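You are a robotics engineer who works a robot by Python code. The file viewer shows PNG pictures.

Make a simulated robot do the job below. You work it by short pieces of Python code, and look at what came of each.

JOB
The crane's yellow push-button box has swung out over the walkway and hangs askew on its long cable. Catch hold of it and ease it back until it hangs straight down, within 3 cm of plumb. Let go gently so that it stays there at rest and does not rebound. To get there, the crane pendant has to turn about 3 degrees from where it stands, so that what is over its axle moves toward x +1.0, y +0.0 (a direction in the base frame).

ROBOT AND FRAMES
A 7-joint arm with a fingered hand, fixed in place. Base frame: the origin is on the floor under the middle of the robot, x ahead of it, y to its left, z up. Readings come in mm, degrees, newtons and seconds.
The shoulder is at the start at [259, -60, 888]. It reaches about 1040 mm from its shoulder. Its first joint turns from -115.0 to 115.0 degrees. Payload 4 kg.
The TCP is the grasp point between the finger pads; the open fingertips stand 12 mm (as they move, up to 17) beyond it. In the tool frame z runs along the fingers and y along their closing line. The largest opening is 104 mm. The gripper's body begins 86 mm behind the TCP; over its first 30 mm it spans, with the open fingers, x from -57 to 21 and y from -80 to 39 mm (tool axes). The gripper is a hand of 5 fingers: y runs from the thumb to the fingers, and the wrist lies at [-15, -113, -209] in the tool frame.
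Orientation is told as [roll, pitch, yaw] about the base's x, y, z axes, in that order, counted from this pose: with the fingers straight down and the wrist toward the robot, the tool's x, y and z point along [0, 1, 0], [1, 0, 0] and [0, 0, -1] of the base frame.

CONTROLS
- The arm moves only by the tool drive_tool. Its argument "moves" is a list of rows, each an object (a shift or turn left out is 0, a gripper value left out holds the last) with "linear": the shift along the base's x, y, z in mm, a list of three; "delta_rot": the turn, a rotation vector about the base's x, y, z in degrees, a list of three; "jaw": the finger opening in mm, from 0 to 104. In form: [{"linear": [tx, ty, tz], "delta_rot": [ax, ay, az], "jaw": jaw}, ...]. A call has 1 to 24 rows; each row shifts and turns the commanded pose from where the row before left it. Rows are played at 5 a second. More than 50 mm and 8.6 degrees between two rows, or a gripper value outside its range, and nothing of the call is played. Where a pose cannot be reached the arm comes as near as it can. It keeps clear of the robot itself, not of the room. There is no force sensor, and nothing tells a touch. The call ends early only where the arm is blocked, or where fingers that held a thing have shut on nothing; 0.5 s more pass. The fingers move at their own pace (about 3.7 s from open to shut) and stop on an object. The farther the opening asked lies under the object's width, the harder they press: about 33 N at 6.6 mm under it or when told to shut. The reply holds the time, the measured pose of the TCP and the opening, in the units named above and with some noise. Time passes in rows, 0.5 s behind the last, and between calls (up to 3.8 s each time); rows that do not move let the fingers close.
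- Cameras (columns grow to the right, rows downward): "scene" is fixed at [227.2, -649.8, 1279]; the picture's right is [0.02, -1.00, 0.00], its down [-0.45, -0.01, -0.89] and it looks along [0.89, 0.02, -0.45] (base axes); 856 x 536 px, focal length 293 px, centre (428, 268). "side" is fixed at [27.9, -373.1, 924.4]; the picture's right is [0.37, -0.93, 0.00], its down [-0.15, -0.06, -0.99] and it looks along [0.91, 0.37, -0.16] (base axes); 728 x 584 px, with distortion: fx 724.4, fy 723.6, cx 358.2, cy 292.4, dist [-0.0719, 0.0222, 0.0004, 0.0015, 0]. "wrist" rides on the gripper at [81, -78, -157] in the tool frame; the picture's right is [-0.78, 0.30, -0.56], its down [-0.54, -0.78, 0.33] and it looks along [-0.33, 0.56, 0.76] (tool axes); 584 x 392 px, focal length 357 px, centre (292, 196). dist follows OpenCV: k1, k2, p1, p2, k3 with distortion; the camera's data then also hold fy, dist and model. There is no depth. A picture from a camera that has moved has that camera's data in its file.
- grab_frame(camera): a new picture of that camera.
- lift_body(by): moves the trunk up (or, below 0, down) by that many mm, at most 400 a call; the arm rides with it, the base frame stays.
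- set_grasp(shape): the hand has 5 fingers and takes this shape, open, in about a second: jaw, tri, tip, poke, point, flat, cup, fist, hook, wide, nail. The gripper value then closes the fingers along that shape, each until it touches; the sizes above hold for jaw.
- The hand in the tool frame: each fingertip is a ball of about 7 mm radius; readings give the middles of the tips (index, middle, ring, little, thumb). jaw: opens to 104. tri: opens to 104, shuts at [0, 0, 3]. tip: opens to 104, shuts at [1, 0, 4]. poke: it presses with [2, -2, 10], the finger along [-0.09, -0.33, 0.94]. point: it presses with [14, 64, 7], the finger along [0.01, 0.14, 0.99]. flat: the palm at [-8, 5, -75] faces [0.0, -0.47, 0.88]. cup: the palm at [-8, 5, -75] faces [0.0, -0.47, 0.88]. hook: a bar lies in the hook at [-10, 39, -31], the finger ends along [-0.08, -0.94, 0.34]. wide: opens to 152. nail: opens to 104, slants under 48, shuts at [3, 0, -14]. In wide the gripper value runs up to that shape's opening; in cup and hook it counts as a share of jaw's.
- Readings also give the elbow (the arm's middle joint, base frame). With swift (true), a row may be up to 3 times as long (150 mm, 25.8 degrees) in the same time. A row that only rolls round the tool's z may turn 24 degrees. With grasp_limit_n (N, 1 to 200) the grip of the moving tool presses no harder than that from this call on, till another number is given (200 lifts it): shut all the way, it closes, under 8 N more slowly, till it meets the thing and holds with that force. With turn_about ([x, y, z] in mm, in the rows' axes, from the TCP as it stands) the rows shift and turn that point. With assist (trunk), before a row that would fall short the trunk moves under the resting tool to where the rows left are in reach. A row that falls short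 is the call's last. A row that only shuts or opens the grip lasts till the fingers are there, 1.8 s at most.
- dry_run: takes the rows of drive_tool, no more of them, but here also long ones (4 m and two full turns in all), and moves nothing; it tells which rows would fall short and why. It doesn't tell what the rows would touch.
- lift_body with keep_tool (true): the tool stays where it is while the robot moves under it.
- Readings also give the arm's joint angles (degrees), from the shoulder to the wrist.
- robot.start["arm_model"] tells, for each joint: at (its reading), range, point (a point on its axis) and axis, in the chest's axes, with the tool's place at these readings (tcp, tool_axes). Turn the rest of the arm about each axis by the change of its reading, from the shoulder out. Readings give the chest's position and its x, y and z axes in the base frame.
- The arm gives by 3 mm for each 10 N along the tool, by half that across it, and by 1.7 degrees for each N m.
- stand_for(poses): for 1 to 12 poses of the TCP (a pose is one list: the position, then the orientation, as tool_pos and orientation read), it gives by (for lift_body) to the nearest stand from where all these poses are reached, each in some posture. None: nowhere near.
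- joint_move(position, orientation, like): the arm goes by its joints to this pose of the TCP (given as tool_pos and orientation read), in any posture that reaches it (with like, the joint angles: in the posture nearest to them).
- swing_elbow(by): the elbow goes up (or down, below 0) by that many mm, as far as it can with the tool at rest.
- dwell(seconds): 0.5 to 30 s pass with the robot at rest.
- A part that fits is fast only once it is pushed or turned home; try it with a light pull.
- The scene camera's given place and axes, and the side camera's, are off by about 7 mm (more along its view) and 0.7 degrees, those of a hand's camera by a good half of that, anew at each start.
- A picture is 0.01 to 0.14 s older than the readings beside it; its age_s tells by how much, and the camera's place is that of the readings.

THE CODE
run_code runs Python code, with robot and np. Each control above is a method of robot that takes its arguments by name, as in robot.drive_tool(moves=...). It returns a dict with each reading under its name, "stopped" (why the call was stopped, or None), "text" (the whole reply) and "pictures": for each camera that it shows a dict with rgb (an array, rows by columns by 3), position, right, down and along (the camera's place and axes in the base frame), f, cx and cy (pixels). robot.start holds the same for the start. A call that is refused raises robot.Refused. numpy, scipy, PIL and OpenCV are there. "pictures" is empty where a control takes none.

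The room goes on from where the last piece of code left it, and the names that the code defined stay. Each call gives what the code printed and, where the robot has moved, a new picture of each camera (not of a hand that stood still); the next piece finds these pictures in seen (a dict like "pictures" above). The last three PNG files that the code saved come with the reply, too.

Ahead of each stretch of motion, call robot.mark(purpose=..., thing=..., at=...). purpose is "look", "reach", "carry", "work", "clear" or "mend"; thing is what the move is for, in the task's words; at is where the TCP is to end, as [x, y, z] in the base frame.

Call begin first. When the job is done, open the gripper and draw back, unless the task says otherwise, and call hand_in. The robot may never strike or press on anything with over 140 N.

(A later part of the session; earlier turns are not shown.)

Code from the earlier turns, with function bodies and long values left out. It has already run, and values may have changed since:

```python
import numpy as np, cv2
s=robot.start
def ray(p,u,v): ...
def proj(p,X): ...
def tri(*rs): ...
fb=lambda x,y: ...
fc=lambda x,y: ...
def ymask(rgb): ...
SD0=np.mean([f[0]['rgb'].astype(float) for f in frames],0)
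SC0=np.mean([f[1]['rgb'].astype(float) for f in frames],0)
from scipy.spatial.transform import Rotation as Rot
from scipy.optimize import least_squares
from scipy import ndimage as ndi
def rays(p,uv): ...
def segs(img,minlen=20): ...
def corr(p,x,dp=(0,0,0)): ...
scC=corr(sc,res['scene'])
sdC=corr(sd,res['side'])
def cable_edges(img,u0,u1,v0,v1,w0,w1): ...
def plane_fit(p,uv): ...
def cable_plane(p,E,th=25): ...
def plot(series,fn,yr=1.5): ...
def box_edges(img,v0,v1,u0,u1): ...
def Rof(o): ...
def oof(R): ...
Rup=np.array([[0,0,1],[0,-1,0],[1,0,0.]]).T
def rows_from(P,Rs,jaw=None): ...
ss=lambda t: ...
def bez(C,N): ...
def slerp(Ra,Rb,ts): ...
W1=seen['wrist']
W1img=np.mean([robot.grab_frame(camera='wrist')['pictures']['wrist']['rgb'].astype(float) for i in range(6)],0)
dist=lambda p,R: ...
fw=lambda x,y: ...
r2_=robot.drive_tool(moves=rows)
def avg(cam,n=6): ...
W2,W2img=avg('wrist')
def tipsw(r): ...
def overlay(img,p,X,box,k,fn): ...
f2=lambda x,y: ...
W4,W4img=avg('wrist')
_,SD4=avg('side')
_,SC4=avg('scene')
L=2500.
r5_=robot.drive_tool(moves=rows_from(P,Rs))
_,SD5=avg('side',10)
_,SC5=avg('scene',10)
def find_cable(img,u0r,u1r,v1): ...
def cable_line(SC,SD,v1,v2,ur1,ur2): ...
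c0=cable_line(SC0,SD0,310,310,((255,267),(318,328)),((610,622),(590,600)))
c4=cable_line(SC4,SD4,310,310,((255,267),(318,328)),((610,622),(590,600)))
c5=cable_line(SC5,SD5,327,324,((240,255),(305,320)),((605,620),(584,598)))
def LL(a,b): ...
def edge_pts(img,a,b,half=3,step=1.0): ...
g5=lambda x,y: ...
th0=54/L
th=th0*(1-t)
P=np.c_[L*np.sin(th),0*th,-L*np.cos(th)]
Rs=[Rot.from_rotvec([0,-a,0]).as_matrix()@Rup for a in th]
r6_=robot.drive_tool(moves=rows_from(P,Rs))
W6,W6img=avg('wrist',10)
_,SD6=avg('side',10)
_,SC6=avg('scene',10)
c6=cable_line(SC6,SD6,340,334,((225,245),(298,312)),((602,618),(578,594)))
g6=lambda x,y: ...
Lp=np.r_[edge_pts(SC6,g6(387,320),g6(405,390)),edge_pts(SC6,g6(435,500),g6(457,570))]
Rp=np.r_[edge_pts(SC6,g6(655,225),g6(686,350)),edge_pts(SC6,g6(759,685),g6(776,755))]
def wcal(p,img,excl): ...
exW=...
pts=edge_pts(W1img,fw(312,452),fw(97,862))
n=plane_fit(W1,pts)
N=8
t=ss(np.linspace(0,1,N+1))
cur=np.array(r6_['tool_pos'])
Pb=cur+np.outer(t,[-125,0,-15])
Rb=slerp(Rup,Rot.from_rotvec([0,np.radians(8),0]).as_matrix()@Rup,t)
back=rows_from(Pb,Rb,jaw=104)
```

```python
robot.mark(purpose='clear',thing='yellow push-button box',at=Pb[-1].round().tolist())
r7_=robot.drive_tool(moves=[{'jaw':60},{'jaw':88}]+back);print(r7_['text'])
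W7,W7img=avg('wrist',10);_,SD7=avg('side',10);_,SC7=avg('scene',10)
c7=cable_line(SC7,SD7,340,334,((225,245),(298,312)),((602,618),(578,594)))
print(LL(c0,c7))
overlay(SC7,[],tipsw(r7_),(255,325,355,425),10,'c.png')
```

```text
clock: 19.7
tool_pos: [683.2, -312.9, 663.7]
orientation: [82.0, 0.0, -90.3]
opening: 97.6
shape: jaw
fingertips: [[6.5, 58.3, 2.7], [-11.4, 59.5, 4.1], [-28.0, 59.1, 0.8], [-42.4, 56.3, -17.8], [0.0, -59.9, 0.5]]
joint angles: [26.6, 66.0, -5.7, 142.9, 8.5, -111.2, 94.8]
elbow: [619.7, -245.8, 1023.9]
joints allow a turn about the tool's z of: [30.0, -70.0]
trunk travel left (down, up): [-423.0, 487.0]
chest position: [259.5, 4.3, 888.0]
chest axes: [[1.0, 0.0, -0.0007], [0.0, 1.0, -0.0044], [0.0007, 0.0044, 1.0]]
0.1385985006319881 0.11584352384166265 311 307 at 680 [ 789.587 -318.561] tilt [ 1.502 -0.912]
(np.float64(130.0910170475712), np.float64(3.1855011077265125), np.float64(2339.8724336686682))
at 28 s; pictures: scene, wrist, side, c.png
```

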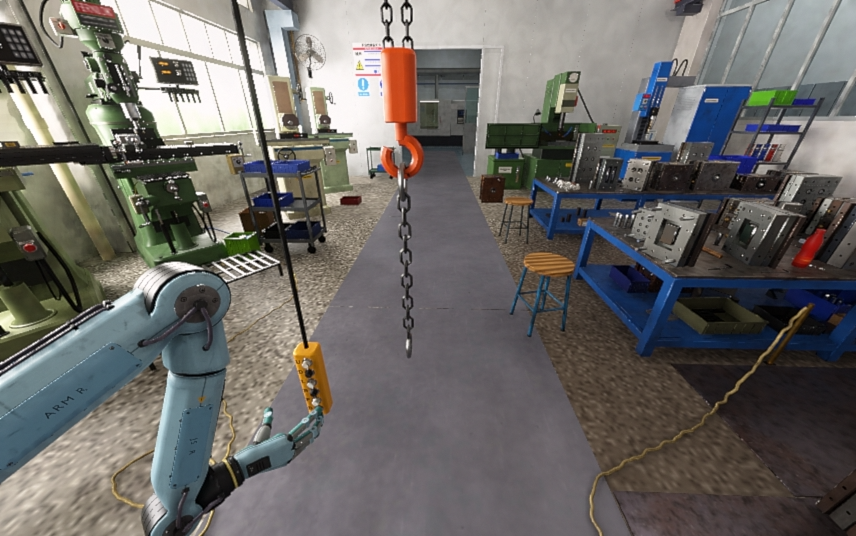

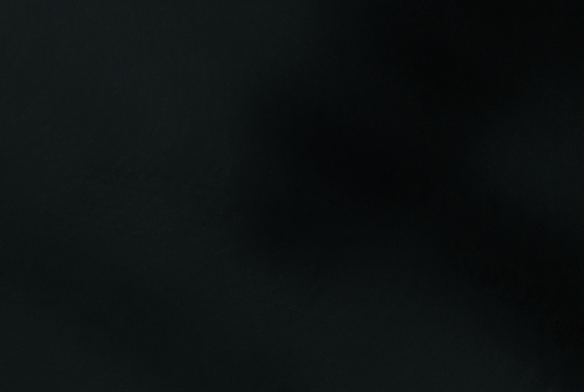

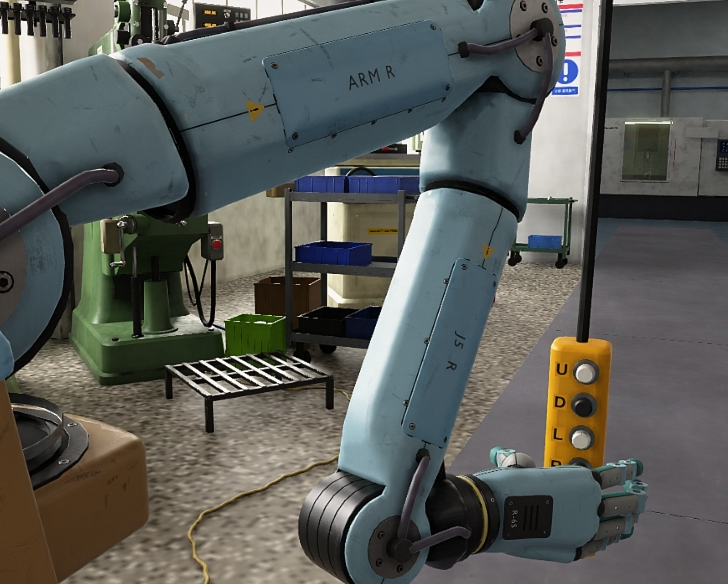

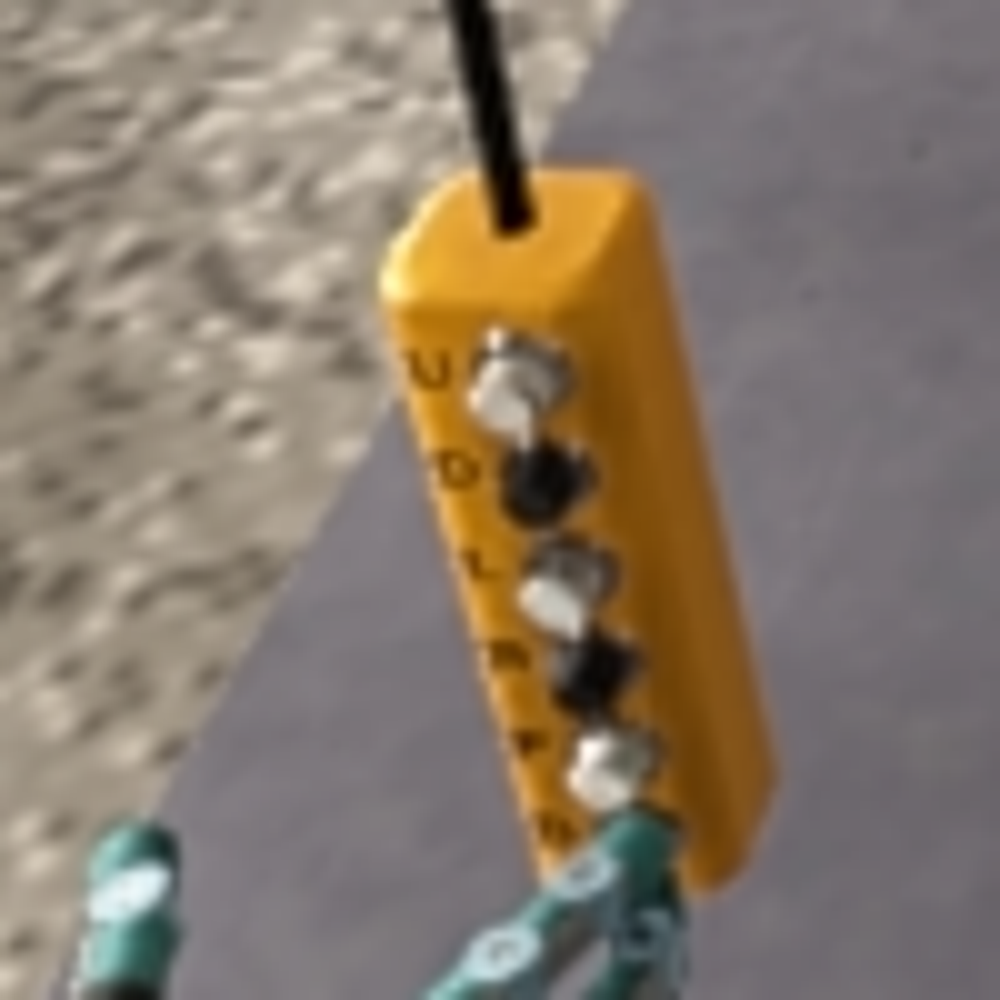

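```python
r8_=robot.dwell(seconds=1.5);print(r8_['text']);print('aim',Pb[-1])
_,SD8=avg('side',4);_,SC8=avg('scene',4)
c8=cable_line(SC8,SD8,340,334,((225,245),(298,312)),((602,618),(578,594)))
for a,b in(((387,320),(533,850)),((655,225),(776,755))):
    n=plane_fit(scC,edge_pts((SC7+SC8)/2,g6(*a),g6(*b)));print(n,np.degrees(np.arctan(-n[0][2]/n[0][0])))
am=s['arm_model']
def fk(q):
    R=np.eye(3);t=np.zeros(3);pts=[];axs=[]
    for p,a,q0,qi in zip(am['point'],am['axis'],am['at'],q):
        p=np.array(p);a=np.array(a);pts.append(R@p+t);axs.append(R@a)
        Ri=Rot.from_rotvec(a*np.radians(qi-q0)).as_matrix();t=t+R@(p-Ri@p);R=R@Ri
    return pts,axs,R@np.array(am['tcp'])+t,R@np.array(am['tool_axes']).T
for r in(r2_,r6_,r8_):
    pts,axs,tc,Rt=fk(r['joint angles']);cam=tc+Rt@[81,-78,-157]
    print(tc+r['chest position'],'cam to forearm axis',np.linalg.norm(np.cross(cam-pts[4],axs[4])))
```

```text
clock: 31.1
tool_pos: [683.2, -313.0, 663.4]
orientation: [82.0, -0.1, -90.3]
opening: 97.6
shape: jaw
fingertips: [[6.5, 58.3, 2.7], [-11.4, 59.5, 4.1], [-28.0, 59.1, 0.8], [-43.2, 56.1, -19.6], [0.0, -59.9, 0.5]]
joint angles: [26.6, 66.1, -5.8, 142.8, 8.6, -111.4, 94.7]
elbow: [618.2, -242.3, 1023.5]
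trunk travel left (down, up): [-423.0, 487.0]
chest position: [259.5, 4.3, 888.0]
chest axes: [[1.0, 0.0, -0.0007], [0.0, 1.0, -0.0044], [0.0007, 0.0044, 1.0]]
aim [ 683.6 -313.2  663.3]
0.13265558144499506 0.11026225600605519 308 307 at 680 [ 789.538 -318.563] tilt [ 1.508 -0.912]
(array([-0.552,  0.834,  0.005]), np.float64(0.08192346594931738), np.int64(55)) 0.5038369419579521
(array([-0.468,  0.884,  0.   ]), np.float64(0.05466458075545665), np.int64(55)) 0.020651994399869644
[ 822.67  -317.143  671.926] cam to forearm axis 43.206274200302275
[ 808.738 -315.778  676.37 ] cam to forearm axis 44.115671133485755
[ 683.474 -315.957  660.053] cam to forearm axis 24.171025812281655
at 33 s; pictures: scene, wrist, side
```

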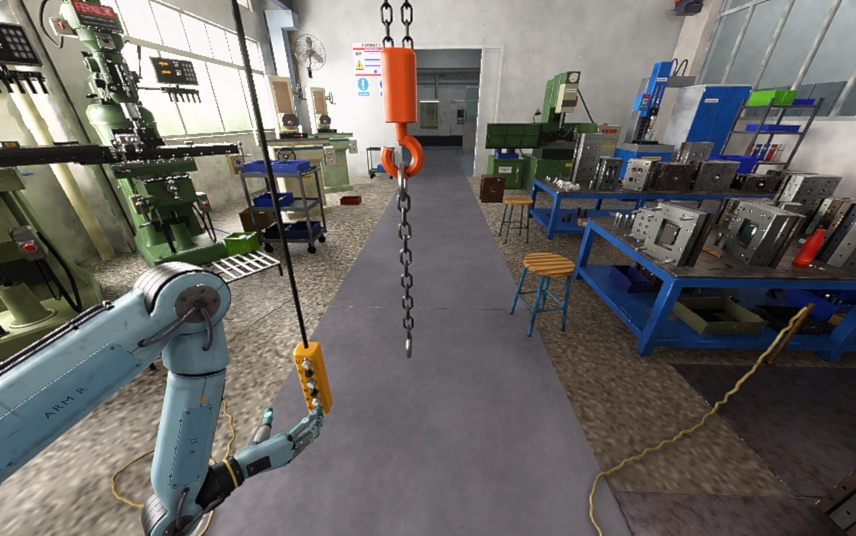

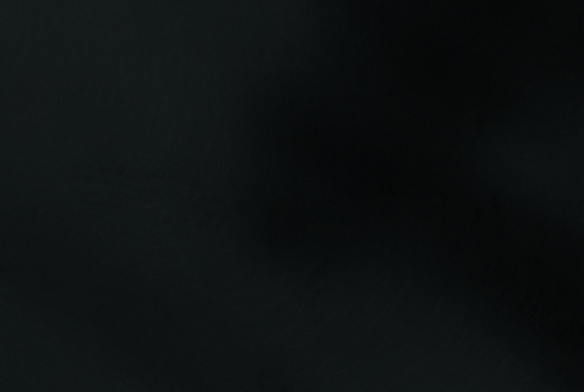

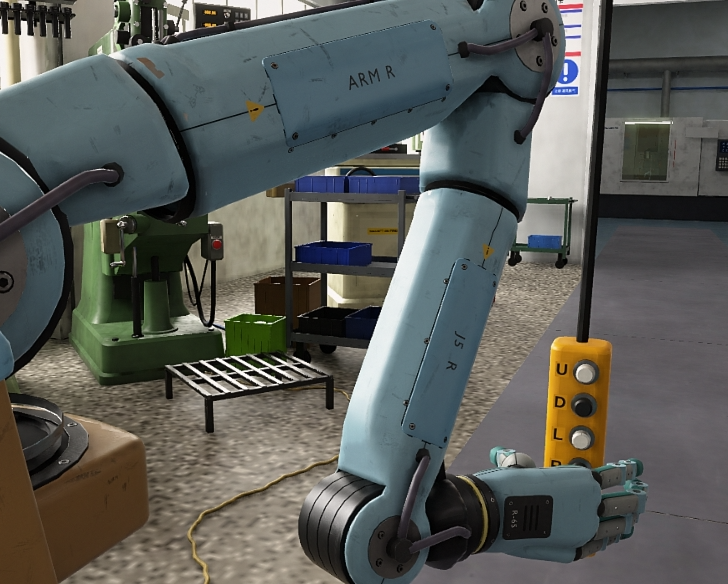

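Request:
hand_in()

```text
Handed in.
```

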